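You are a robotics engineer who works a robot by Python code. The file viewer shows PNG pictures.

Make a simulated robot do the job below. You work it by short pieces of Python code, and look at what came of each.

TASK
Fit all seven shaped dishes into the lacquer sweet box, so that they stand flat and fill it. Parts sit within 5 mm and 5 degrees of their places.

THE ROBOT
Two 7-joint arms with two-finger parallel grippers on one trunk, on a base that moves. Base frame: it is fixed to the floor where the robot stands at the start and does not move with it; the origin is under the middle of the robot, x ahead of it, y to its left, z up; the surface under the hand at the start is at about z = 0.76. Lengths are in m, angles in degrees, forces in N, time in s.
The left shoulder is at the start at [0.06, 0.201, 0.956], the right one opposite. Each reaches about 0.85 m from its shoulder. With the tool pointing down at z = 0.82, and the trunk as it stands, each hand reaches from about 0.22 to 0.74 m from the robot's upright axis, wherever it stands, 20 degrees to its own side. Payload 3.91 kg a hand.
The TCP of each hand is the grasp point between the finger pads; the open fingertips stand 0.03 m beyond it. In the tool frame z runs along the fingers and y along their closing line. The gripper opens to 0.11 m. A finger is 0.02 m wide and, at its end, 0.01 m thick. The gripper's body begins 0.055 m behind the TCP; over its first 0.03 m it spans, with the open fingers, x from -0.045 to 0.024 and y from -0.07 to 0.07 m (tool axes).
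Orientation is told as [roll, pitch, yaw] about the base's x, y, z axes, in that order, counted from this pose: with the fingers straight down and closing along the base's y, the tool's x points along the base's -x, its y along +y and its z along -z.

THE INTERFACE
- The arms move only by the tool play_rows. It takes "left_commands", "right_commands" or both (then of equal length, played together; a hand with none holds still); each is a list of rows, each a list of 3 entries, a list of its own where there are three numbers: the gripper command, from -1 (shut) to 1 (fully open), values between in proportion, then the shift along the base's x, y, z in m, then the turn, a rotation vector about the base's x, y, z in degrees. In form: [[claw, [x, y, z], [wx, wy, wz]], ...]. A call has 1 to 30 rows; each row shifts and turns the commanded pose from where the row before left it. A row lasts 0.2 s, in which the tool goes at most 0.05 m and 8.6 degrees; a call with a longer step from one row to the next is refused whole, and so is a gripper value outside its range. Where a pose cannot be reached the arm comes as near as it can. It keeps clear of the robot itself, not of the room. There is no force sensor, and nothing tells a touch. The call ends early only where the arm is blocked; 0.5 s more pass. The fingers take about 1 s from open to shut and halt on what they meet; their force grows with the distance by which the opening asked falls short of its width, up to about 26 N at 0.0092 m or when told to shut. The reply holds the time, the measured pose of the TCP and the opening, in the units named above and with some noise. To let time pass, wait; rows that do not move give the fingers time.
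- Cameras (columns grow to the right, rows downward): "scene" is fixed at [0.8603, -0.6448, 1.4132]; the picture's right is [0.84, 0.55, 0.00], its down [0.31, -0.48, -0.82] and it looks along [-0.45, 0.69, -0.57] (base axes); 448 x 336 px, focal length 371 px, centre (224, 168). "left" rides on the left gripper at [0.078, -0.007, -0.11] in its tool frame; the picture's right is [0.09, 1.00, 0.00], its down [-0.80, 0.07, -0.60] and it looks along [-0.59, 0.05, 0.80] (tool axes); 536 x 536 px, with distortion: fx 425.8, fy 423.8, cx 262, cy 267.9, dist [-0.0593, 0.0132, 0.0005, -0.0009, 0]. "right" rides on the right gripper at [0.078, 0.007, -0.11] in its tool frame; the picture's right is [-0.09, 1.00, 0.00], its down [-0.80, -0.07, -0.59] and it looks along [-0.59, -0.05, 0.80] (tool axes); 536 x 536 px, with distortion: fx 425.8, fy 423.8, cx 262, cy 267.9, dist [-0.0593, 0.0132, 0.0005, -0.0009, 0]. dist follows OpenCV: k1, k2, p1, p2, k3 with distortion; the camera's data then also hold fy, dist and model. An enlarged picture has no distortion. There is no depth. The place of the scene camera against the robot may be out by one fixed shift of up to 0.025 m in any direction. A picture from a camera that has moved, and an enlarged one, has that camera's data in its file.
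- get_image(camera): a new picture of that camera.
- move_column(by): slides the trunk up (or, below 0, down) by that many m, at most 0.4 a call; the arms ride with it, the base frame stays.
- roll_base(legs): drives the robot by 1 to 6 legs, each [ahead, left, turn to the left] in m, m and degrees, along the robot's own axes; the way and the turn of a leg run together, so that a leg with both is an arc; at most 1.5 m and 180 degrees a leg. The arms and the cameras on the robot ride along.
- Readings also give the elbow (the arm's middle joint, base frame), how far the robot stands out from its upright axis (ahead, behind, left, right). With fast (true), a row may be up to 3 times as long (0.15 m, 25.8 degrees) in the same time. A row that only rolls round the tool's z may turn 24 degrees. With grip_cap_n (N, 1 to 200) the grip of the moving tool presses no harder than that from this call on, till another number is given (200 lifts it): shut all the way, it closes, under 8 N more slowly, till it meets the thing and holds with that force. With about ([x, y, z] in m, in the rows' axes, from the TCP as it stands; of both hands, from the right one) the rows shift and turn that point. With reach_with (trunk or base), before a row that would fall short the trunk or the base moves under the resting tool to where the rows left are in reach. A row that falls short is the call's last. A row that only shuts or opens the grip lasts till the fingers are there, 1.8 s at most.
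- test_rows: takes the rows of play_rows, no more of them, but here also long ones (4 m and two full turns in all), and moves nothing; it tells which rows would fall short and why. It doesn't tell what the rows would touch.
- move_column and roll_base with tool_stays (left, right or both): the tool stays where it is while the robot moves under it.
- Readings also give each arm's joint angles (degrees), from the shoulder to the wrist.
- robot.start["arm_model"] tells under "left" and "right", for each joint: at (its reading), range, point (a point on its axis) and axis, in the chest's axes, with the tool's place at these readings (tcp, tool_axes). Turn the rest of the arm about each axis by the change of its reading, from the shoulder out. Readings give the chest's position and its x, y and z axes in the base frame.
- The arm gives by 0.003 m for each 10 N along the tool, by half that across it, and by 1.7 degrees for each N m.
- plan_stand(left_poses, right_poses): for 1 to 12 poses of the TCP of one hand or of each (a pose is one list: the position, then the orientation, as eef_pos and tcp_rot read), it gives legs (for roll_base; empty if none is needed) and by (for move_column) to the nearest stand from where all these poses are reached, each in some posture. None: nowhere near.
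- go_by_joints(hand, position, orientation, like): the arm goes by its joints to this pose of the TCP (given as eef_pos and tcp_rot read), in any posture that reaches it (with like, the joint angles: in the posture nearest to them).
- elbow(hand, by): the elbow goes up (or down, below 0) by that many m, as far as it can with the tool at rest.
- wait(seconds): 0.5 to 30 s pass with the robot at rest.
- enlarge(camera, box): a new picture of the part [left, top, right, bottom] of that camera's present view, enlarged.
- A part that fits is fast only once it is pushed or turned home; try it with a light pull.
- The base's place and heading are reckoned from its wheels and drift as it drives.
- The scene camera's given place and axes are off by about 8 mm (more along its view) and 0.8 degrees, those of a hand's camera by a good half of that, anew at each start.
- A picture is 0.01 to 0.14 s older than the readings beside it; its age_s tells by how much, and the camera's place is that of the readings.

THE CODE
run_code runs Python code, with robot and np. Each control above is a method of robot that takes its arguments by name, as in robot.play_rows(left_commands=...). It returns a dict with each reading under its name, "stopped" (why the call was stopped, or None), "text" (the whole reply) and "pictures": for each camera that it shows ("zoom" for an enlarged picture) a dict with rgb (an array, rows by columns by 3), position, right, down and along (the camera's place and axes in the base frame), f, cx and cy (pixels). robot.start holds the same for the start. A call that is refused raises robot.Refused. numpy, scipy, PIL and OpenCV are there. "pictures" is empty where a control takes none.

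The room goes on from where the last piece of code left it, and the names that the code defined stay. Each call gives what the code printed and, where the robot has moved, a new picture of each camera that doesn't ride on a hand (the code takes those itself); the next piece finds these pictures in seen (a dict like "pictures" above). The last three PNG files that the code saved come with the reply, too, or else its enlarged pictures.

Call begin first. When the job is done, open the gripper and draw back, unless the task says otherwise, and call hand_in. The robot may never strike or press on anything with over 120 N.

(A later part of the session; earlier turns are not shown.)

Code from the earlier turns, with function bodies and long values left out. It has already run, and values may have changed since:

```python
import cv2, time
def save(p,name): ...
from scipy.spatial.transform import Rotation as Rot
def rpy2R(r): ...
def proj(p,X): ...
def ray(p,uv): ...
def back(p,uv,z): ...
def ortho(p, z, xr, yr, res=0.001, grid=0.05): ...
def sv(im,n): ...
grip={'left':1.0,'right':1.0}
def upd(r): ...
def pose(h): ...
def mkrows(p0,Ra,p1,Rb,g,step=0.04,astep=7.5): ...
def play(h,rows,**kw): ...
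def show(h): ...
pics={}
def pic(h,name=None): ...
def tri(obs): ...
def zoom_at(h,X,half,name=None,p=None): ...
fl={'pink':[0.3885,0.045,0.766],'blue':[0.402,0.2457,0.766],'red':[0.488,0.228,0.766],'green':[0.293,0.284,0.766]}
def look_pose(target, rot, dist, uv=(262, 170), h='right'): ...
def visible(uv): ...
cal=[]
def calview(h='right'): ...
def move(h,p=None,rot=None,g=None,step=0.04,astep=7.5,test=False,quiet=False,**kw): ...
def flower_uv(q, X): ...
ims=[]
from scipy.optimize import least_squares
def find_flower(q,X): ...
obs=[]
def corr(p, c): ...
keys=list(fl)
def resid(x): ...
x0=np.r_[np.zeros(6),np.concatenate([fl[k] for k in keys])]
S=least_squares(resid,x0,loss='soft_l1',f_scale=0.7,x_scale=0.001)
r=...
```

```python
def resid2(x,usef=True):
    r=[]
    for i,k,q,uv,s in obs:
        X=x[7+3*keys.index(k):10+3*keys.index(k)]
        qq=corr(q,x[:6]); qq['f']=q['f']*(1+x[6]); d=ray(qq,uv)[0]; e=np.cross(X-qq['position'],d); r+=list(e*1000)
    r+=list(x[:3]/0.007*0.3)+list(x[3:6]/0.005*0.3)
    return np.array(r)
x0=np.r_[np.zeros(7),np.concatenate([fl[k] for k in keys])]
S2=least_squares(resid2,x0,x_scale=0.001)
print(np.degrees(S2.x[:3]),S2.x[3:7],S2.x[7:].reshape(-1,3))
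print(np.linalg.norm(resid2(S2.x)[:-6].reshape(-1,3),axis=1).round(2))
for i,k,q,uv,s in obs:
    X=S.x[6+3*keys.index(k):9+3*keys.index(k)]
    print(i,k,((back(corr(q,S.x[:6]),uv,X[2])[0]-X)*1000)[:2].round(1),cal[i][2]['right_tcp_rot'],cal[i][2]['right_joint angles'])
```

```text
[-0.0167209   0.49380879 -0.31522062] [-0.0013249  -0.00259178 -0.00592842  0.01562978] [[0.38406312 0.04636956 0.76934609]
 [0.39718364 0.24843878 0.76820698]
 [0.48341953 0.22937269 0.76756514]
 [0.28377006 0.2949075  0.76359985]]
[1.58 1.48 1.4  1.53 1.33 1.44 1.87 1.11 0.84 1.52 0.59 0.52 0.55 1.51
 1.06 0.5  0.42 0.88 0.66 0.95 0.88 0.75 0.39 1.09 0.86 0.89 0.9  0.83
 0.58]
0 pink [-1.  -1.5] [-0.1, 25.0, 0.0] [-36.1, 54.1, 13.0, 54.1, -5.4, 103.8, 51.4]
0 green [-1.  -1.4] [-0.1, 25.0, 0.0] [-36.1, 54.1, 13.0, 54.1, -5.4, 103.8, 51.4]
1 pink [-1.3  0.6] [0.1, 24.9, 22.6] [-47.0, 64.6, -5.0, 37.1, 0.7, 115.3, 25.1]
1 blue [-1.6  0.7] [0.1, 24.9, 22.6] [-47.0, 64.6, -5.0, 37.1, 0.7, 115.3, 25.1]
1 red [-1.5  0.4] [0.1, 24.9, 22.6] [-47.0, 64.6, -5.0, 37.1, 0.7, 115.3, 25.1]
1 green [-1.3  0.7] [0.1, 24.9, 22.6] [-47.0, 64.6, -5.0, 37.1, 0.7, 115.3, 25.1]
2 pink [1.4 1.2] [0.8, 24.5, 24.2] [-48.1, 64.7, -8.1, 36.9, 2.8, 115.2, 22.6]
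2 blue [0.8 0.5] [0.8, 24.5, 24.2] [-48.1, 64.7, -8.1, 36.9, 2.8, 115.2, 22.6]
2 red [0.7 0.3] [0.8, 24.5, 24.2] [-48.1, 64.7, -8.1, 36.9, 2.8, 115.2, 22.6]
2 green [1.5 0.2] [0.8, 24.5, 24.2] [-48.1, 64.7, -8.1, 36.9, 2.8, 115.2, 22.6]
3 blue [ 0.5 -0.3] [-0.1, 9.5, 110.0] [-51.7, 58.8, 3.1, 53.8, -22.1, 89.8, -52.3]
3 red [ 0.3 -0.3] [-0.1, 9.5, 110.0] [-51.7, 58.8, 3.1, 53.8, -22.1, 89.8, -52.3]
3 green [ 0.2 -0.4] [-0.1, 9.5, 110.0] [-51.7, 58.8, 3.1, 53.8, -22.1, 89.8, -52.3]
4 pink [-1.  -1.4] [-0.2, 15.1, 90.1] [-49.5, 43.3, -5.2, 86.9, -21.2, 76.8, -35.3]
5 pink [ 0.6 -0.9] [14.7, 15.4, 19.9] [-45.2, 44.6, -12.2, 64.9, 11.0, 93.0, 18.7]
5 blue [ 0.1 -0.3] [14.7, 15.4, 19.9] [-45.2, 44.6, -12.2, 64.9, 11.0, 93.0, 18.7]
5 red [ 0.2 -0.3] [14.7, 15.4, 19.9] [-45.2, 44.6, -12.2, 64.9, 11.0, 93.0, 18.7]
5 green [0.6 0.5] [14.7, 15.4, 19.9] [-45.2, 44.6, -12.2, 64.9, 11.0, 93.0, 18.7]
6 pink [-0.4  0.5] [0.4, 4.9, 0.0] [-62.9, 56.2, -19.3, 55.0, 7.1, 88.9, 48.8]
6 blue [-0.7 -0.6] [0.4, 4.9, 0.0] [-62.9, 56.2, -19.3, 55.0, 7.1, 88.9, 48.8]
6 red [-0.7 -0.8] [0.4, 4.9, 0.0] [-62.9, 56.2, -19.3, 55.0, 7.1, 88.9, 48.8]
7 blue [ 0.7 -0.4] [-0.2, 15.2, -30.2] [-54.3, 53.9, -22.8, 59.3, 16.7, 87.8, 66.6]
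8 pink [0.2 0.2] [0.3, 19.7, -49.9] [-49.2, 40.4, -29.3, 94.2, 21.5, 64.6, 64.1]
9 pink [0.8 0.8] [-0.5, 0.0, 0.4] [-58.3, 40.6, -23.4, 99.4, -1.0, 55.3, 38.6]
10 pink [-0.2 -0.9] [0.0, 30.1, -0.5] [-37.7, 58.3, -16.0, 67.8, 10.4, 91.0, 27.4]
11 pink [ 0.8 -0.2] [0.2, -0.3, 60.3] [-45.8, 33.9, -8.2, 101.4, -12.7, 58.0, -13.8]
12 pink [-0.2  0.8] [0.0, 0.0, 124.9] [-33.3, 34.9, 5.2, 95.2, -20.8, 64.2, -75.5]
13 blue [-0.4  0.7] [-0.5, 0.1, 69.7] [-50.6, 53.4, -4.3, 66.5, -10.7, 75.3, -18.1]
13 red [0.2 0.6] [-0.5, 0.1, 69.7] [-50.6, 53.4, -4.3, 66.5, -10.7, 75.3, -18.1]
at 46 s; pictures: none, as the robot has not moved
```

```python
CAL={'right':S.x[:6].copy(),'left':np.zeros(6)}
def settle(t=0.8): return upd(robot.wait(seconds=t))
def cpic(h='right',name=None):
    p=corr(robot.get_image(camera=h)['pictures'][h],CAL[h])
    if name: pics[name]=p
    return p
def czoom(box,h='right',name=None):
    q=corr(robot.enlarge(camera=h,box=[int(b) for b in box])['pictures']['zoom'],CAL[h])
    if name: pics[name]=q
    return q
def czoom_pts(P,margin=12,h='right',name=None,p=None):
    p=p or cpic(h); uv=proj(p,np.asarray(P,float).reshape(-1,3)); lo=uv.min(0)-margin; hi=uv.max(0)+margin
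    half=int(min(268,max(45,(hi-lo).max()/2))); c=np.clip((lo+hi)/2,half,536-half).astype(int)
    return czoom([c[0]-half,c[1]-half,c[0]+half,c[1]+half],h,name)
def ortho(p,z,xr,yr,res=0.001,grid=0.05,gain=1.0):
    xs=xr[1]-np.arange(int(round((xr[1]-xr[0])/res)))*res; ys=yr[1]-np.arange(int(round((yr[1]-yr[0])/res)))*res
    Y,X=np.meshgrid(ys,xs)
    uv=proj(p,np.stack([X,Y,np.full_like(X,z)],-1)).astype(np.float32)
    im=cv2.remap(p['rgb'],uv[...,0],uv[...,1],cv2.INTER_CUBIC)
    if gain!=1: im=(255*(im/255.)**(1/gain)).astype(np.uint8)
    im=im.copy()
    if grid:
        for x in np.arange(np.ceil(xr[0]/grid)*grid,xr[1],grid):
            r=int(round((xr[1]-x)/res)); cv2.putText(im,'%.2f'%x,(1,r+4),0,0.35,(0,255,255),1)
            for y in np.arange(np.ceil(yr[0]/grid)*grid,yr[1],grid):
                c=int(round((yr[1]-y)/res)); cv2.drawMarker(im,(c,r),(0,255,255),cv2.MARKER_CROSS,5,1)
        for y in np.arange(np.ceil(yr[0]/grid)*grid,yr[1],grid):
            c=int(round((yr[1]-y)/res)); cv2.putText(im,'%.2f'%y,(c-16,12),0,0.35,(0,255,255),1)
    return im
move('right',[0.40,0.0,1.0],[0,15,20])
boxv=[]
for P,rot in [([0.42,-0.26,1.02],[0,25,0]),([0.36,-0.33,0.99],[0,10,0]),([0.40,-0.24,1.0],[0,25,90])]:
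    move('right',P,rot); settle(); p=cpic()
    cs=[]
    for X in ([0.27,-0.16,0.78],[0.27,-0.37,0.78],[0.48,-0.37,0.78],[0.48,-0.16,0.78]):
        cs.append(czoom_pts([X],60,p=p))
    boxv.append((p,cs))
for i,(p,cs) in enumerate(boxv): sv(np.vstack([np.hstack([cs[0]['rgb'],cs[1]['rgb']]),np.hstack([cs[3]['rgb'],cs[2]['rgb']])]),'b%d.png'%i)
```

```text
right [0.3986, 0.0002, 0.9997] [0.0, 14.7, 19.8] w 0.11 j [-47.1, 36.0, -16.6, 78.0, -3.4, 92.3, 14.7] t 47.8
right [0.4212, -0.2592, 1.0191] [0.4, 25.4, 0.2] w 0.11 j [-23.1, 26.6, -29.5, 75.3, -8.2, 105.2, -2.5] t 50.3
right [0.3598, -0.3316, 0.9905] [-0.2, 9.7, -0.1] w 0.11 j [-22.6, 6.1, -32.4, 97.7, -18.2, 84.0, -5.2] t 52.1
right [0.3993, -0.2416, 0.9989] [0.1, 24.7, 90.2] w 0.11 j [-35.3, 13.5, -18.3, 101.4, -38.5, 83.2, -62.4] t 55.9
at 57 s; pictures: scene, b0.png, b1.png, b2.png
```

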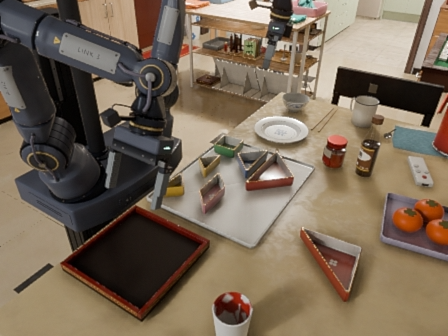

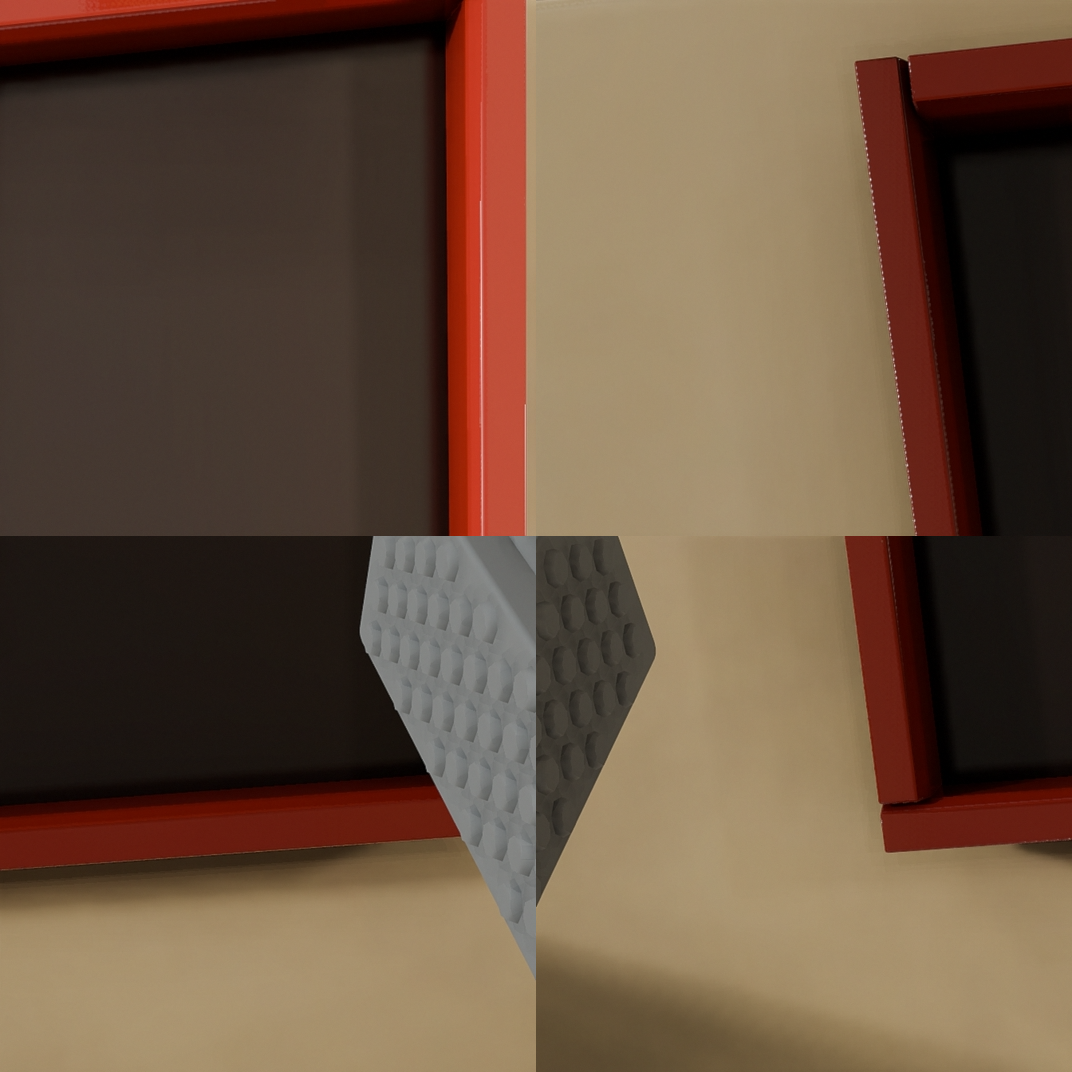

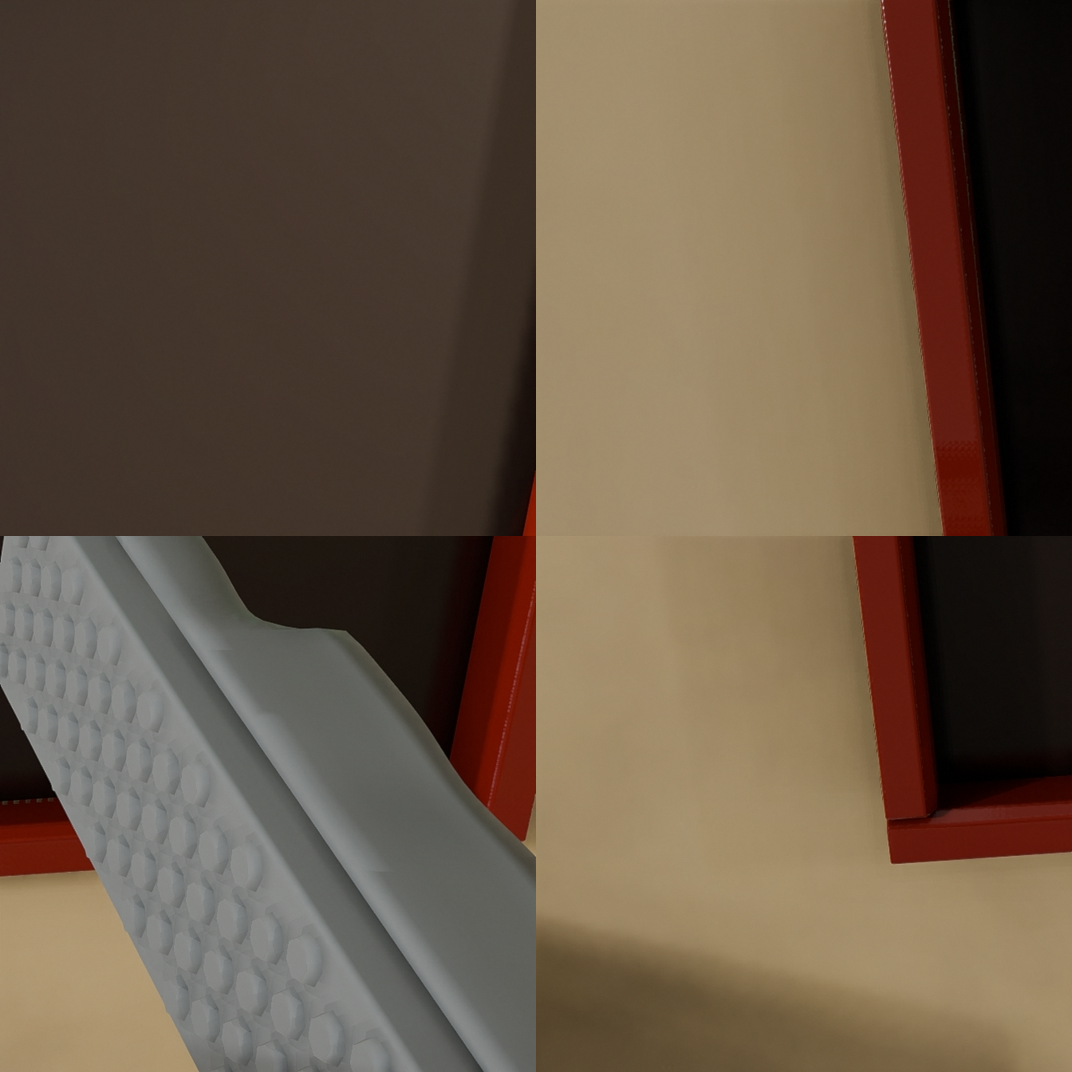

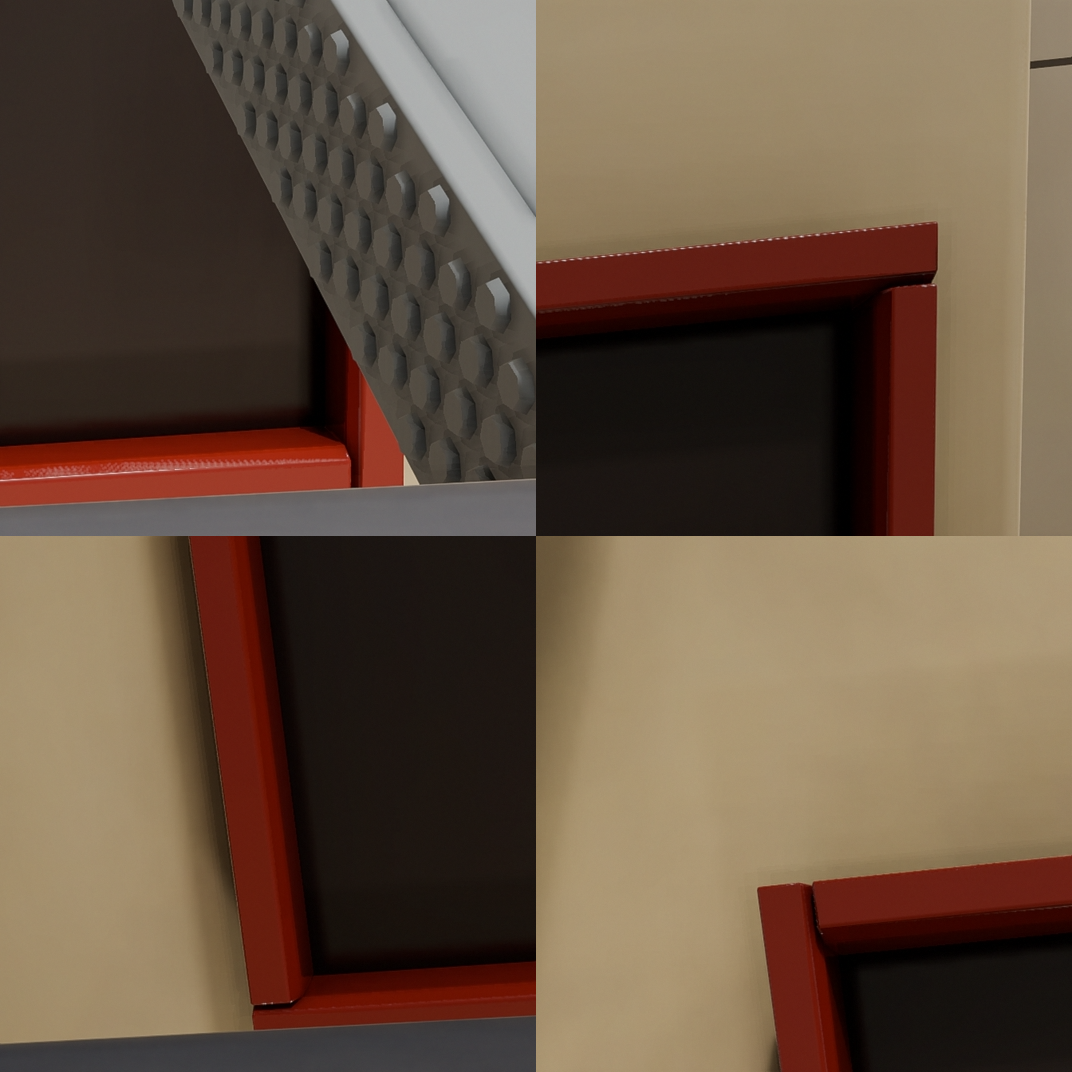

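```python
def triq(obs):
    A=np.zeros((3,3));b=np.zeros(3)
    for p,uv in obs:
        d=ray(p,uv)[0]; M=np.eye(3)-np.outer(d,d); A+=M; b+=M@p['position']
    X=np.linalg.solve(A,b)
    return X.round(4),[np.round(proj(p,X)-uv,1).tolist() for p,uv in obs]
print(triq([(boxv[0][1][1],(320,61)),(boxv[2][1][1],(401,223))]))
print(triq([(boxv[0][1][2],(350,316)),(boxv[1][1][2],(355,327)),(boxv[2][1][2],(222,351))]))
r1=corr(pics['r1'],CAL['right'])
print(triq([(boxv[0][1][2],(350,316)),(boxv[1][1][2],(355,327)),(boxv[2][1][2],(222,351)),(r1,(187,305))]))
a=ortho(boxv[0][0],0.78,(0.23,0.52),(-0.42,-0.11),0.0005,0.01*5,1.5); b=ortho(boxv[2][0],0.78,(0.23,0.52),(-0.42,-0.11),0.0005,0.05,1.5)
sv(np.hstack([a,b]),'o.png')
z3=robot.enlarge(camera='scene',box=[50,190,220,318]); save(z3['pictures']['zoom'],'z3.png')
```

```text
(array([ 0.2486, -0.3557,  0.7858]), [[1.9, 1.7], [1.9, -2.1]])
(array([ 0.4894, -0.3528,  0.7872]), [[2.7, 2.1], [2.9, -1.7], [0.3, -6.9]])
(array([ 0.4898, -0.3528,  0.7865]), [[3.9, 3.1], [3.4, -1.7], [-0.7, -5.6], [-0.6, -0.4]])
at 57 s; pictures: o.png, z3.png
```

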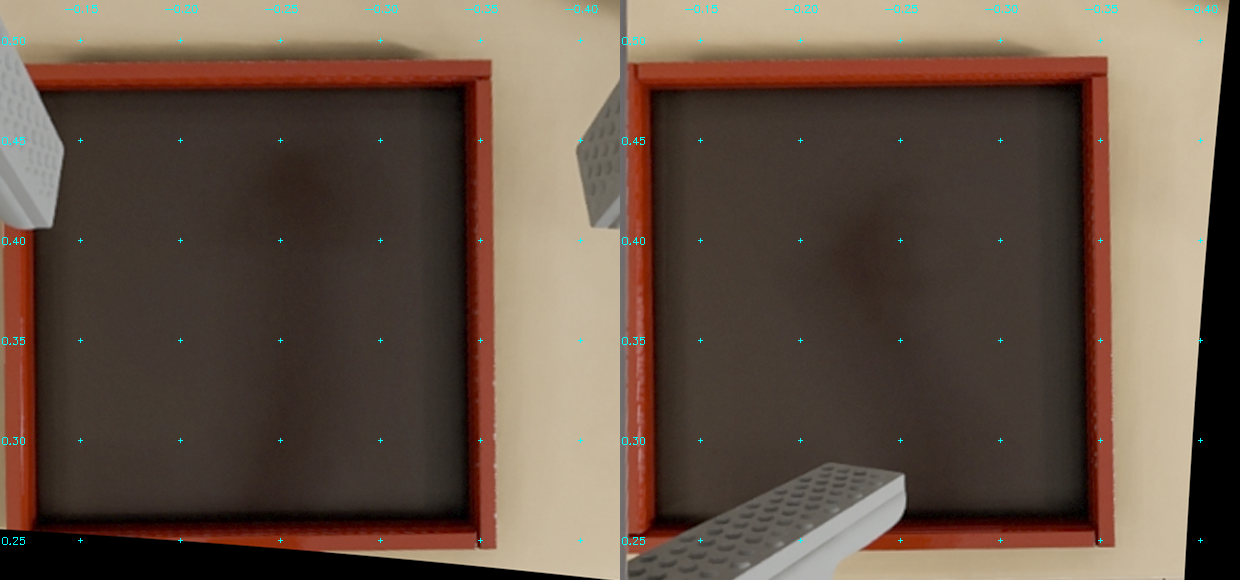

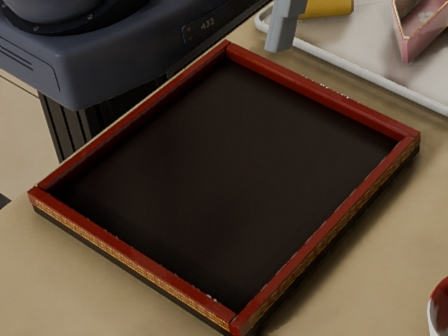

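```python
approx={'pink':([0.385,0.046],0.085),'y1':([0.28,-0.005],0.06),'y2':([0.295,0.155],0.06),'green':([0.284,0.294],0.05),'blue':([0.39,0.248],0.08),'red':([0.49,0.229],0.11)}
dv={k:[] for k in approx}
def snap(names):
    settle(); p=cpic()
    for k in names:
        c,h=approx[k]
        P=[[c[0]+a*h*0.6,c[1]+b*h,0.795] for a in(-1,1) for b in(-1,1)]
        dv[k].append(czoom_pts(P,5,p=p))
    return p
move('right',[0.36,0.02,0.98],[0,20,0]); snap(['pink','y1'])
move('right',[0.33,0.16,0.98],[0,20,0]); snap(['y1','y2','green'])
move('right',[0.34,0.24,0.96],[0,15,0]); snap(['y2','green','blue'])
move('right',[0.44,0.22,0.96],[0,10,0]); snap(['blue','red'])
move('right',[0.48,0.14,0.97],[0,15,0]); snap(['pink','red'])
rows=[]
for k in approx:
    rows.append(np.vstack([cv2.resize(q['rgb'],(357,357),interpolation=cv2.INTER_AREA) for q in dv[k]]))
sv(np.hstack(rows[:3]),'m1.png');sv(np.hstack(rows[3:]),'m2.png')
```

```text
right [0.3594, 0.02, 0.9841] [0.2, 20.4, 0.0] w 0.11 j [-52.0, 35.8, -22.4, 84.3, 7.2, 90.0, 32.2] t 60.4
right [0.3337, 0.1613, 0.9786] [0.0, 20.1, 0.0] w 0.11 j [-59.2, 50.5, -16.5, 67.2, 13.7, 92.2, 45.8] t 62.4
right [0.3378, 0.2379, 0.9575] [-0.4, 14.9, -0.2] w 0.11 j [-62.3, 62.2, -15.6, 51.9, 13.3, 92.4, 52.0] t 64.2
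right [0.4394, 0.2226, 0.9607] [0.1, 10.0, 0.1] w 0.11 j [-53.0, 70.8, -17.3, 31.6, 9.4, 99.8, 45.5] t 66.0
right [0.4816, 0.138, 0.9705] [-0.2, 15.0, 0.0] w 0.11 j [-44.7, 65.8, -17.3, 35.4, 8.5, 103.9, 36.9] t 67.8
at 69 s; pictures: scene, m1.png, m2.png
```

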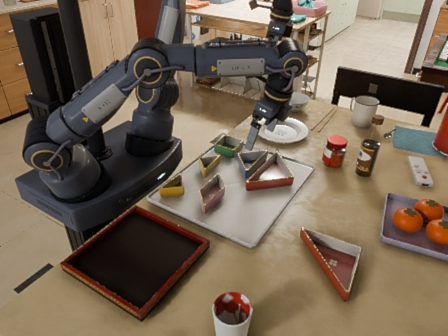

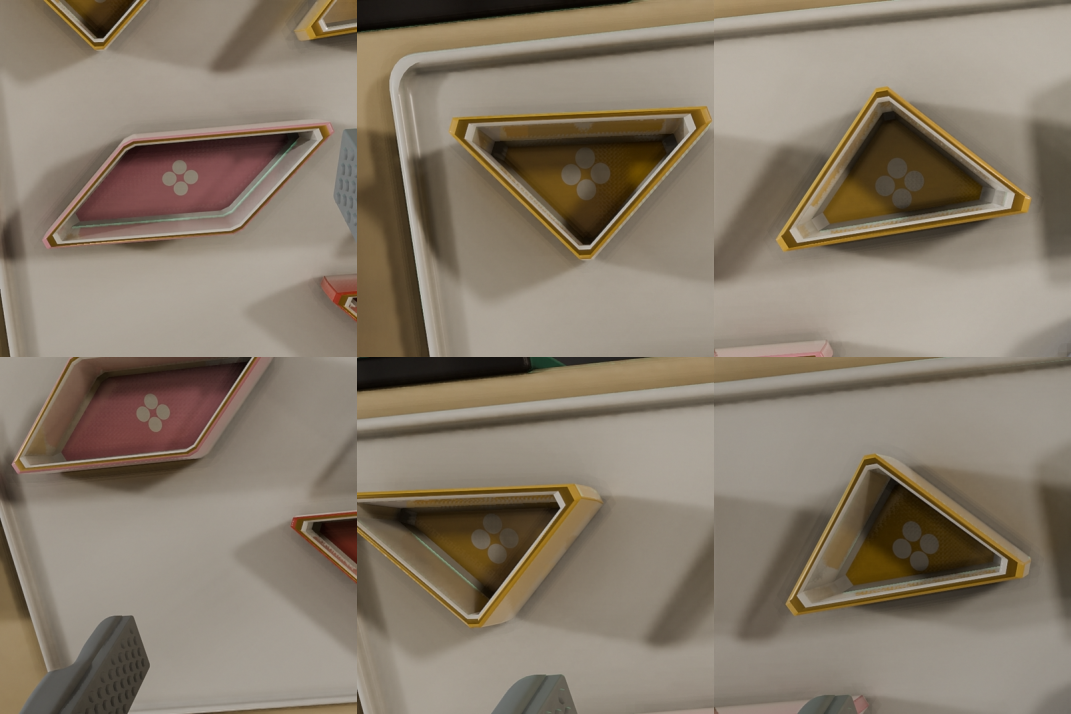

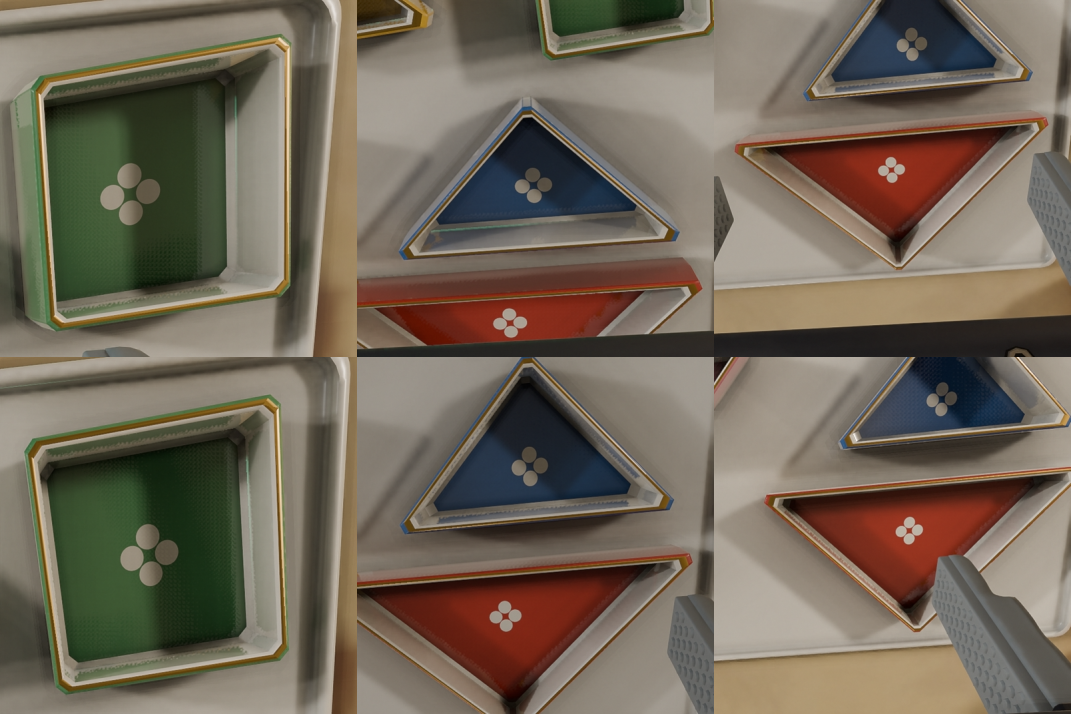

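```python
s=1.5
def T(k,a,b): return triq([(dv[k][0],np.array(a)*536/357),(dv[k][1],np.array(b)*536/357)])
print(T('y2',(883-714,89),(872-714,456-357)))
print(T('y2',(783-714,243),(792-714,608-357)))
print(T('y2',(899-714,182),(915-714,546-357)))
print(T('green',(38,80),(30,445-357)))
print(T('green',(130,194),(149,555-357)))
print(T('y1',(585-357,259),(475-357,626-357)))
print(T('blue',(403-357,254),(405-357,528-357)))
print(T('blue',(533-357,185),(530-357,466-357)))
print(T('pink',(46,245),(16,469-357)))
print(T('pink',(180,178),(153,412-357)))
a=ortho(dv['green'][1],0.797,(0.235,0.335),(0.24,0.34),0.0002,0.01,1.3)
b=ortho(dv['y2'][0],0.797,(0.245,0.345),(0.095,0.215),0.0002,0.01,1.3)
sv(np.hstack([a,b]),'o.png')
```

```text
(array([0.2623, 0.1528, 0.803 ]), [[0.4, 2.6], [-0.7, -2.6]])
(array([0.313 , 0.1113, 0.8054]), [[0.6, 2.7], [-0.9, -2.6]])
(array([0.2946, 0.1551, 0.7766]), [[0.6, 3.3], [-0.9, -3.2]])
(array([0.2529, 0.2491, 0.8047]), [[0.1, 4.7], [-0.6, -4.8]])
(array([0.286 , 0.2879, 0.7761]), [[0.2, 2.9], [-0.3, -2.9]])
(array([0.3135, 0.009 , 0.7992]), [[-1.0, -3.7], [1.4, 3.5]])
(array([0.4195, 0.1768, 0.8015]), [[1.0, 0.0], [-1.0, -0.1]])
(array([0.3962, 0.2453, 0.7742]), [[0.6, 0.1], [-0.6, -0.1]])
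(array([ 0.4101, -0.0267,  0.8012]), [[0.9, -1.3], [-0.8, 1.2]])
(array([0.3845, 0.0471, 0.774 ]), [[0.7, -0.9], [-0.6, 1.0]])
at 69 s; pictures: o.png
```

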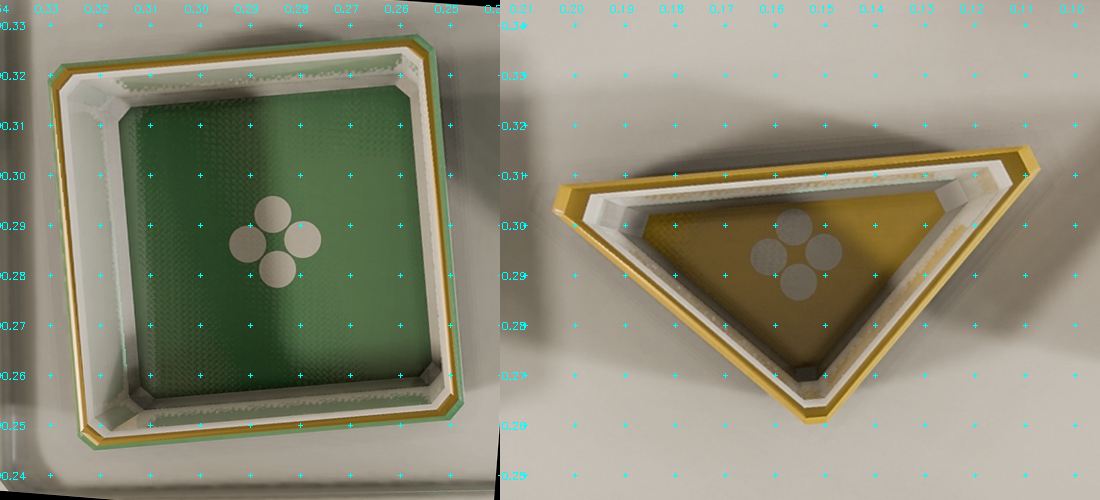

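```python
from scipy.ndimage import map_coordinates, gaussian_filter1d, gaussian_filter
S0=0.22;U=S0/4
def cen(P):
    P=np.array(P,float); return P-P.mean(0)
# local frames, CCW. triangles: hypotenuse along local y, apex toward +x
def trisoc(h): return cen([[0,h],[0,-h],[h,0]])
SH={'L':trisoc(2*U),'M':trisoc(np.sqrt(2)*U),'S':trisoc(U),'Q':cen(np.array([[0,0],[1,0],[1,1],[0,1]])*np.sqrt(2)*U),
    'P':cen(np.array([[0,3],[0,1],[1,0],[1,2]])*U)}
KIND={'red':'L','far':'L','blue':'M','y1':'S','y2':'S','green':'Q','pink':'P'}
def R2(a): a=np.radians(a); return np.array([[np.cos(a),-np.sin(a)],[np.sin(a),np.cos(a)]])
def edges(P):
    out=[]
    for i in range(len(P)):
        a,b=P[i],P[(i+1)%len(P)]; t=(b-a)/np.linalg.norm(b-a); out.append((a,b,t,np.array([t[1],-t[0]])))
    return out
def inset(P,d):
    E=edges(P); d=np.broadcast_to(d,(len(P),)); out=[]
    for i in range(len(P)):
        a0,_,_,n0=E[i-1]; a1,_,_,n1=E[i]
        out.append(np.linalg.solve(np.array([n0,n1]),[n0@a0-d[i-1],n1@a1-d[i]]))
    return np.array(out)
def T4(x,y,z,yaw,tilt=(0,0)):
    T=np.eye(4); T[:3,:3]=Rot.from_rotvec([tilt[0],tilt[1],0],degrees=True).as_matrix()@rpy2R([0,0,yaw]); T[:3,3]=[x,y,z]; return T
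def tf(T,P2,z=0):
    P2=np.asarray(P2); return P2@T[:3,:2].T+T[:3,3]+z*T[:3,2]
def samp(img,uv):
    return map_coordinates(img,[uv[...,1],uv[...,0]],order=1,cval=np.nan)
def chan(p):
    if 'minc' not in p: p['minc']=np.log(p['rgb'].min(-1).astype(np.float32)+25)
    return p['minc']
DW={k:0.003 for k in SH}
def edge_samples(P,step=0.002,marg=0.006):
    pts=[];ns=[];ids=[]
    for i,(a,b,t,n) in enumerate(edges(P)):
        L=np.linalg.norm(b-a)
        for s in np.arange(marg,L-marg,step): pts.append(a+s*t); ns.append(n); ids.append(i)
    return np.array(pts),np.array(ns),np.array(ids)
def coarse(p,kind,x,y,z,yaw,rng=0.008,arng=8):
    P=inset(SH[kind],DW[kind]); pts,ns,ids=edge_samples(P,0.004)
    res=0.0004; n=int((np.linalg.norm(P,axis=1).max()+rng*1.5+0.004)/res)
    g=np.arange(-n,n+1)*res; X,Y=np.meshgrid(x+g,y+g,indexing='ij')
    im=np.nan_to_num(samp(chan(p),proj(p,np.stack([X,Y,np.full_like(X,z)],-1))),nan=4.0)
    gx=gaussian_filter(im,1.6,order=(1,0)); gy=gaussian_filter(im,1.6,order=(0,1))
    m=int(rng/res); best=(-1e9,)
    for a in np.arange(-arng,arng+.01,0.75):
        R=R2(yaw+a); q=np.round(pts@R.T/res).astype(int)+n; N=ns@R.T; sc=np.zeros((2*m+1,2*m+1))
        for (i,j),nn in zip(q,N):
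            sc+=np.clip(-(gx[i-m:i+m+1,j-m:j+m+1]*nn[0]+gy[i-m:i+m+1,j-m:j+m+1]*nn[1]),-0.02,0.15)
        k=np.unravel_index(sc.argmax(),sc.shape)
        if sc[k]>best[0]: best=(sc[k],x+(k[0]-m)*res,y+(k[1]-m)*res,yaw+a)
    return best[1],best[2],best[3],best[0]/len(pts)
def measure(p,kind,T,rng=0.0015,thr=0.25):
    P=inset(SH[kind],DW[kind]); pts,ns,ids=edge_samples(P)
    d=np.arange(-rng-0.0008,rng+0.0008,0.0001)
    tt=np.stack([-ns[:,1],ns[:,0]],1)
    prof=np.mean([samp(chan(p),proj(p,tf(T,pts[:,None]+o*tt[:,None]+d[None,:,None]*ns[:,None]))) for o in(-0.0006,0,0.0006)],0)
    g=-gaussian_filter1d(prof,2.5,axis=1,order=1)*10
    ok=~np.isnan(g).any(1); g=np.nan_to_num(g); g[:,:8]=0; g[:,-8:]=0
    k=g.argmax(1); ok&=(g.max(1)>thr)&(k>8)&(k<len(d)-9)
    uv=proj(p,tf(T,pts+d[k][:,None]*ns))
    return uv[ok],ids[ok]
def edge_res(p,kind,T,uv,ids,dw=None):
    P=inset(SH[kind],DW[kind] if dw is None else dw); E=edges(P)
    d=ray(p,uv); n=T[:3,2]; t=((T[:3,3]-p['position'])@n)/(d@n); X=(p['position']+d*t[:,None]-T[:3,3])@T[:3,:2]
    N=np.array([e[3] for e in E]); c=np.array([e[3]@e[0] for e in E])
    return ((X*N[ids]).sum(1)-c[ids])*1000
def draw(p,polys,col=(0,255,0),im=None):
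    im=p['rgb'].copy() if im is None else im
    for P in polys:
        Q=np.concatenate([np.linspace(P[i],P[(i+1)%len(P)],8) for i in range(len(P))])
        cv2.polylines(im,[np.round(proj(p,Q)*16).astype(np.int32)],True,col,1,cv2.LINE_AA,4)
    return im
ZR=0.797
init={'pink':(0.384,0.046,0),'y1':(0.279,0.005,0),'y2':(0.294,0.156,175),'green':(0.286,0.289,-4),'blue':(0.397,0.246,177),'red':(0.483,0.228,0)}
ims=[];est={}
for k,(x,y,a) in init.items():
    q=dv[k][1 if k in('green','blue') else 0]; kd=KIND[k]
    x,y,a,sc=coarse(q,kd,x,y,ZR,a)
    for it in range(2):
        uv,ids=measure(q,kd,T4(x,y,ZR,a),0.002)
        Sx=least_squares(lambda v:edge_res(q,kd,T4(v[0],v[1],ZR,v[2]),uv,ids,v[3]),[x,y,a,DW[kd]],loss='cauchy',f_scale=0.2,x_scale=[.001,.001,1,.001])
        x,y,a,dw=Sx.x
    print(k,round(sc,3),Sx.x.round(4),len(uv),np.median(abs(Sx.fun)).round(3),[np.median(Sx.fun[ids==i]).round(2) for i in range(len(SH[kd]))])
    est[k]=(x,y,a)
    ims.append(cv2.resize(draw(q,[tf(T4(x,y,ZR,a),inset(SH[kd],dw))]),(400,400),interpolation=cv2.INTER_AREA))
sv(np.vstack([np.hstack(ims[:3]),np.hstack(ims[3:])]),'m.png')
```

```text
pink 0.113 [0.3858 0.0471 0.5982 0.0025] 148 0.049 [np.float64(-0.05), np.float64(0.06), np.float64(-0.04), np.float64(0.06)]
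y1 0.145 [ 0.2801  0.0103 -2.2316  0.0026] 98 0.006 [np.float64(0.01), np.float64(0.01), np.float64(0.0)]
y2 0.09 [2.942000e-01 1.547000e-01 1.848296e+02 2.700000e-03] 98 0.003 [np.float64(0.0), np.float64(-0.0), np.float64(0.0)]
green 0.085 [2.8670e-01 2.8890e-01 4.9354e+00 2.3000e-03] 120 0.1 [np.float64(0.2), np.float64(-0.12), np.float64(0.08), np.float64(-0.1)]
blue 0.136 [3.968000e-01 2.455000e-01 1.807632e+02 2.500000e-03] 153 0.004 [np.float64(-0.0), np.float64(-0.02), np.float64(0.0)]
red 0.094 [0.481  0.2211 0.6662 0.0044] 160 0.082 [np.float64(0.01), np.float64(0.01), np.float64(0.0)]
at 69 s; pictures: m.png
```

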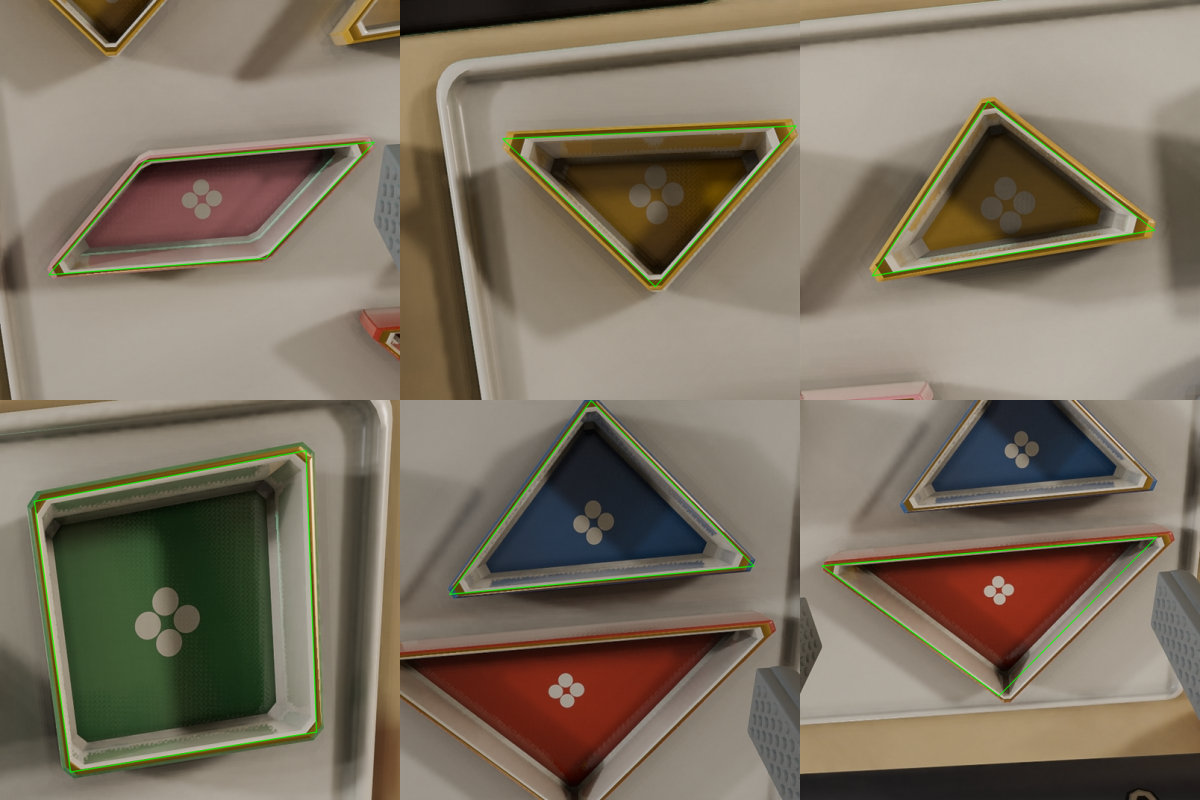

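```python
DW={k:0.0026 for k in SH}
est['red']=(0.4825,0.2265,0.66)
allv=[corr(p,CAL['right']) for p,_,_ in cal]+[q for k in dv for q in dv[k]]
for k in est:
    kd=KIND[k]; x,y,a=est[k]; O=[]
    for p in [corr(p,CAL['right']) for p,_,_ in cal]+dv[k]:
        uv=proj(p,tf(T4(x,y,ZR,a),inset(SH[kd],0.004)))
        if uv.min()<0 or uv.max()>536: continue
        if 'dist' in p and not visible(uv.mean(0)): continue
        x1,y1,a1,sc=coarse(p,kd,x,y,ZR,a,0.004,2)
        if sc<0.05: continue
        uv,ids=measure(p,kd,T4(x1,y1,ZR,a1),0.001,0.15); O.append((p,uv,ids))
    Sx=least_squares(lambda v:np.concatenate([edge_res(p,kd,T4(v[0],v[1],v[2],v[3]),uv,ids,v[4]) for p,uv,ids in O]),[x,y,ZR,a,0.0026],loss='soft_l1',f_scale=0.7,x_scale=[.001,.001,.001,1,.001])
    print(k,len(O),np.round(Sx.x,4).tolist(),np.median(abs(Sx.fun)).round(2))
# profiles
strips=[]
for k,qi in (('green',1),('y1',0),('y2',0),('pink',0)):
    q=dv[k][qi]; kd=KIND[k]; T_=T4(est[k][0],est[k][1],ZR,est[k][2])
    row=[]
    for a,b,t,n in edges(SH[kd]):
        d=np.arange(-0.008,0.004,0.00005); s=np.linspace(-0.005,0.005,60)
        X=tf(T_,(a+b)/2+s[:,None,None]*t+d[None,:,None]*n); uv=proj(q,X).astype(np.float32)
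        im=cv2.remap(q['rgb'],uv[...,0],uv[...,1],cv2.INTER_CUBIC).copy()
        for j in range(0,240,20): cv2.line(im,(j,0),(j,16 if j==160 else 6),(0,255,255),1)
        row.append(im)
    while len(row)<4: row.append(row[0]*0)
    strips.append(np.hstack(row))
sv(np.vstack(strips),'m.png')
```

```text
pink 11 [0.3841, 0.0462, 0.8004, 0.8309, 0.0028] 0.65
y1 3 [0.2798, 0.0094, 0.803, -2.2134, 0.0031] 0.88
y2 6 [0.2945, 0.1548, 0.7989, 185.0791, 0.0027] 1.23
green 2 [0.2861, 0.2877, 0.8046, 4.9969, 0.0032] 0.27
blue 7 [0.3975, 0.2465, 0.7971, 180.8006, 0.0024] 0.76
red 5 [0.4835, 0.2284, 0.796, 0.8101, 0.0019] 0.76
at 69 s; pictures: m.png
```

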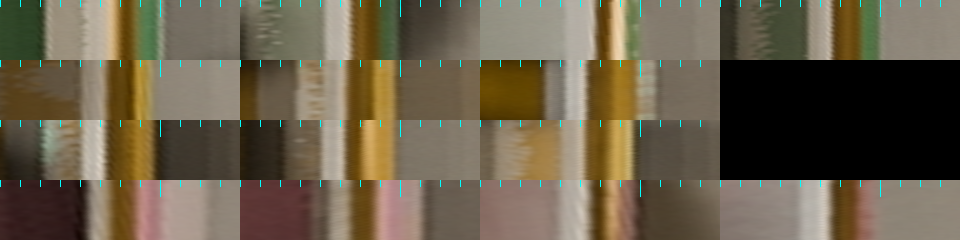

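```python
print([ (p['position'].round(4)) for p,_ in boxv])
a=ortho(boxv[1][1][2],0.786,(0.45,0.50),(-0.365,-0.315),0.0001,0.01,1.8)
b=ortho(boxv[0][1][2],0.786,(0.45,0.50),(-0.365,-0.315),0.0001,0.01,1.8)
c=ortho(boxv[2][1][1],0.786,(0.24,0.29),(-0.365,-0.315),0.0001,0.01,1.8)
d=ortho(boxv[0][1][0],0.786,(0.24,0.29),(-0.155,-0.105),0.0001,0.01,1.8)
sv(np.vstack([np.hstack([a,b]),np.hstack([d,c])]),'o.png')
```

```text
[array([ 0.393 , -0.2548,  1.1507]), array([ 0.2988, -0.3258,  1.11  ]), array([ 0.3948, -0.2684,  1.1303])]
at 69 s; pictures: o.png
```

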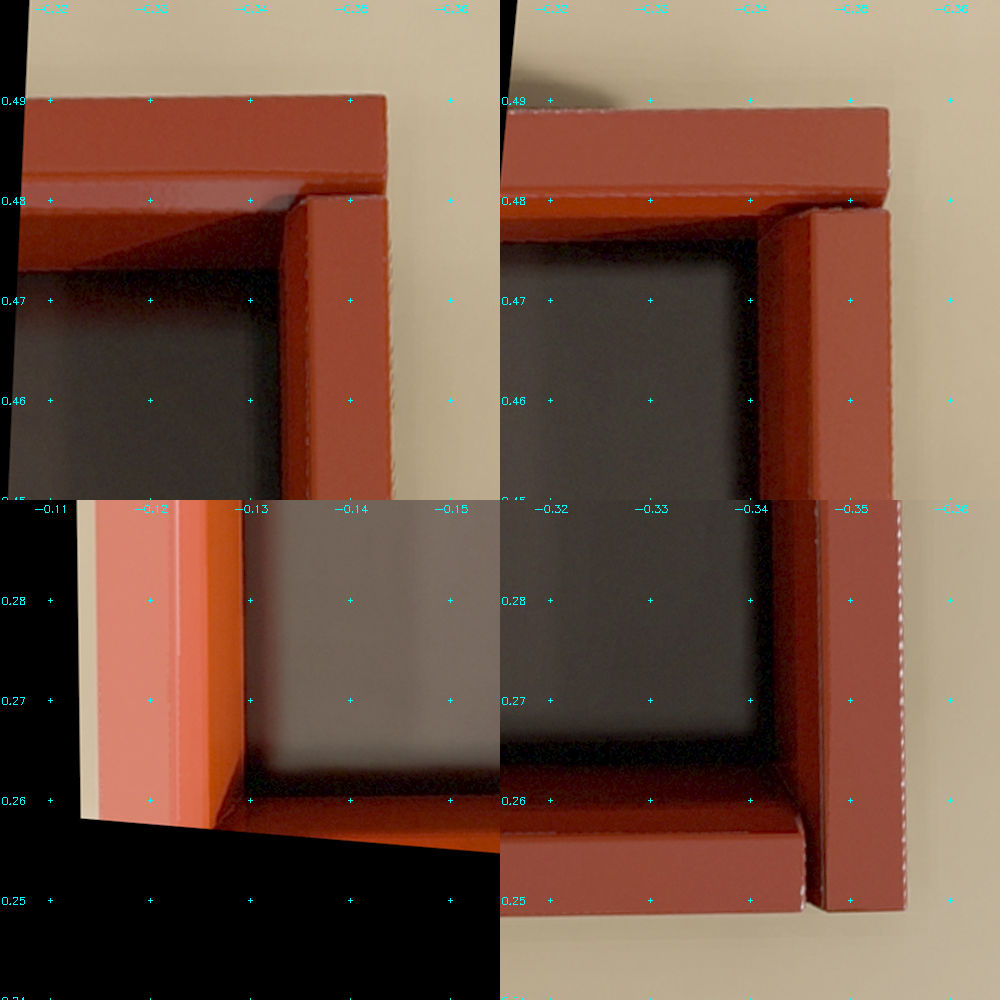

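```python
def sq(h): return np.array([[-h,-h],[h,-h],[h,h],[-h,h]])
BH=0.1205; ZB=0.786
def box_measure(p,T,rng=0.003,thr=0.12):
    if 'redc' not in p:
        f=p['rgb'].astype(np.float32)+10; p['redc']=(f[...,0]-f[...,1])/f.sum(-1)*3
    pts,ns,ids=edge_samples(sq(BH),0.002,0.012)
    d=np.arange(-rng-0.0008,rng+0.0008,0.0001); tt=np.stack([-ns[:,1],ns[:,0]],1)
    prof=np.mean([samp(p['redc'],proj(p,tf(T,pts[:,None]+o*tt[:,None]+d[None,:,None]*ns[:,None]))) for o in(-0.0006,0,0.0006)],0)
    g=-gaussian_filter1d(prof,3,axis=1,order=1)*10
    ok=~np.isnan(g).any(1); g=np.nan_to_num(g); g[:,:8]=0; g[:,-8:]=0
    k=g.argmax(1); ok&=(g.max(1)>thr)&(k>8)&(k<len(d)-9)
    # only walls whose outer face is turned away from the camera
    W=tf(T,pts); ok&=((p['position']-W)*(ns@T[:3,:2].T)).sum(1)<0.0
    return proj(p,tf(T,pts+d[k][:,None]*ns))[ok],ids[ok]
def box_res(p,T,uv,ids,h=None):
    h=np.broadcast_to(BH if h is None else h,(4,)); E=edges(sq(1.0))
    X=(back(p,uv,T[2,3])-T[:3,3])@T[:3,:2]; N=np.array([e[3] for e in E])
    return ((X*N[ids]).sum(1)-h[ids])*1000
for p in [r1]+[b[0] for b in boxv]:
    uv,ids=box_measure(p,T4(0.369,-0.2345,ZB,-0.6),0.004)
    Sx=least_squares(lambda v:box_res(p,T4(v[0],v[1],ZB,v[2]),uv,ids,[v[3],v[4],v[3],v[4]]),[0.369,-0.2345,-0.6,BH,BH],loss='cauchy',f_scale=0.3,x_scale=[.001,.001,1,.001,.001])
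    print(np.round(Sx.x,4).tolist(),np.bincount(ids,minlength=4),np.median(abs(Sx.fun)).round(2))
for p,cs in boxv[::2]:
    O=[(q,)+box_measure(q,T4(0.369,-0.2345,ZB,-0.6),0.003) for q in cs]
    Sx=least_squares(lambda v:np.concatenate([box_res(q,T4(v[0],v[1],ZB,v[2]),uv,ids,[v[3],v[4],v[3],v[4]]) for q,uv,ids in O if len(uv)]),[0.369,-0.2345,-0.6,BH,BH],loss='cauchy',f_scale=0.3,x_scale=[.001,.001,1,.001,.001])
    print(np.round(Sx.x,4).tolist(),np.bincount(np.concatenate([o[2] for o in O]),minlength=4),np.median(abs(Sx.fun)).round(2))
```

```text
[0.369, -0.2335, 0.6281, 0.1206, 0.1206] [109 109  73 102] 0.15
[0.3674, -0.2345, 0.4963, 0.1203, 0.1202] [109 103  73  12] 0.14
[0.3631, -0.2341, 0.7538, 0.1211, 0.1251] [107  74   8   0] 0.1
[0.3683, -0.2352, 0.689, 0.1184, 0.1204] [107 109 109  55] 0.14
[0.3676, -0.2337, 0.5071, 0.1213, 0.1205] [62 42  0 13] 0.03
[0.3682, -0.2352, 0.0032, 0.1195, 0.1197] [32 45 55 24] 0.11
at 69 s; pictures: none, as the robot has not moved
```

```python
BOX=[0.3683,-0.2343,0.6]
move('right',[0.45,-0.10,1.0],[0,5,0])
for rot,d in (([0,-15,0],0.36),([0,-10,0],0.34),([0,-20,0],0.34)):
    P=look_pose([0.755,-0.04,0.79],rot,d,(262,190)); print(P.round(3)); move('right',P,rot,test=True)
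```

```text
right [0.4492, -0.0976, 0.9999] [0.5, 4.9, 0.1] w 0.11 j [-43.2, 28.4, -28.0, 83.3, -4.3, 81.9, 18.7] t 70.5
[ 0.623 -0.033  0.976]
every row is in reach
[ 0.651 -0.034  0.97 ]
every row is in reach
[ 0.622 -0.034  0.95 ]
every row is in reach
at 71 s; pictures: scene
```

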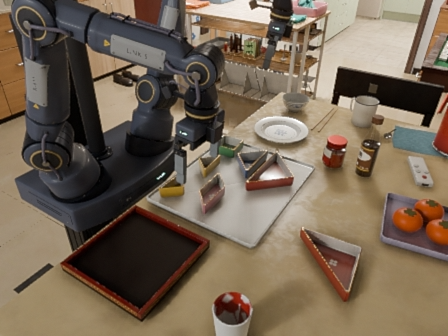

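```python
move('right',[0.651,-0.034,0.97],[0,-10,0]); settle(); fa=cpic(); fza=czoom_pts([[0.66,0.03,0.79],[0.81,0.03,0.79],[0.81,-0.13,0.79]],10,p=fa)
move('right',[0.62,0.06,0.96],[0,-12,-20]); settle(); fb=cpic(); fzb=czoom_pts([[0.66,0.03,0.79],[0.81,0.03,0.79],[0.81,-0.13,0.79]],10,p=fb)
sv(np.hstack([fa['rgb'],fb['rgb']]),'m.png')
sv(np.hstack([ortho(fza,0.795,(0.62,0.86),(-0.16,0.08),0.0005),ortho(fzb,0.795,(0.62,0.86),(-0.16,0.08),0.0005)]),'o.png')
```

```text
right [0.6524, -0.0338, 0.9681] [0.0, -9.7, 0.1] w 0.11 j [-29.7, 60.4, -24.1, 36.2, -1.1, 82.1, 16.2] t 72.2
right [0.6208, 0.0588, 0.9625] [-0.3, -12.5, -20.6] w 0.11 j [-40.2, 66.3, -28.6, 33.7, -1.0, 83.6, 46.4] t 74.0
at 75 s; pictures: scene, m.png, o.png
```

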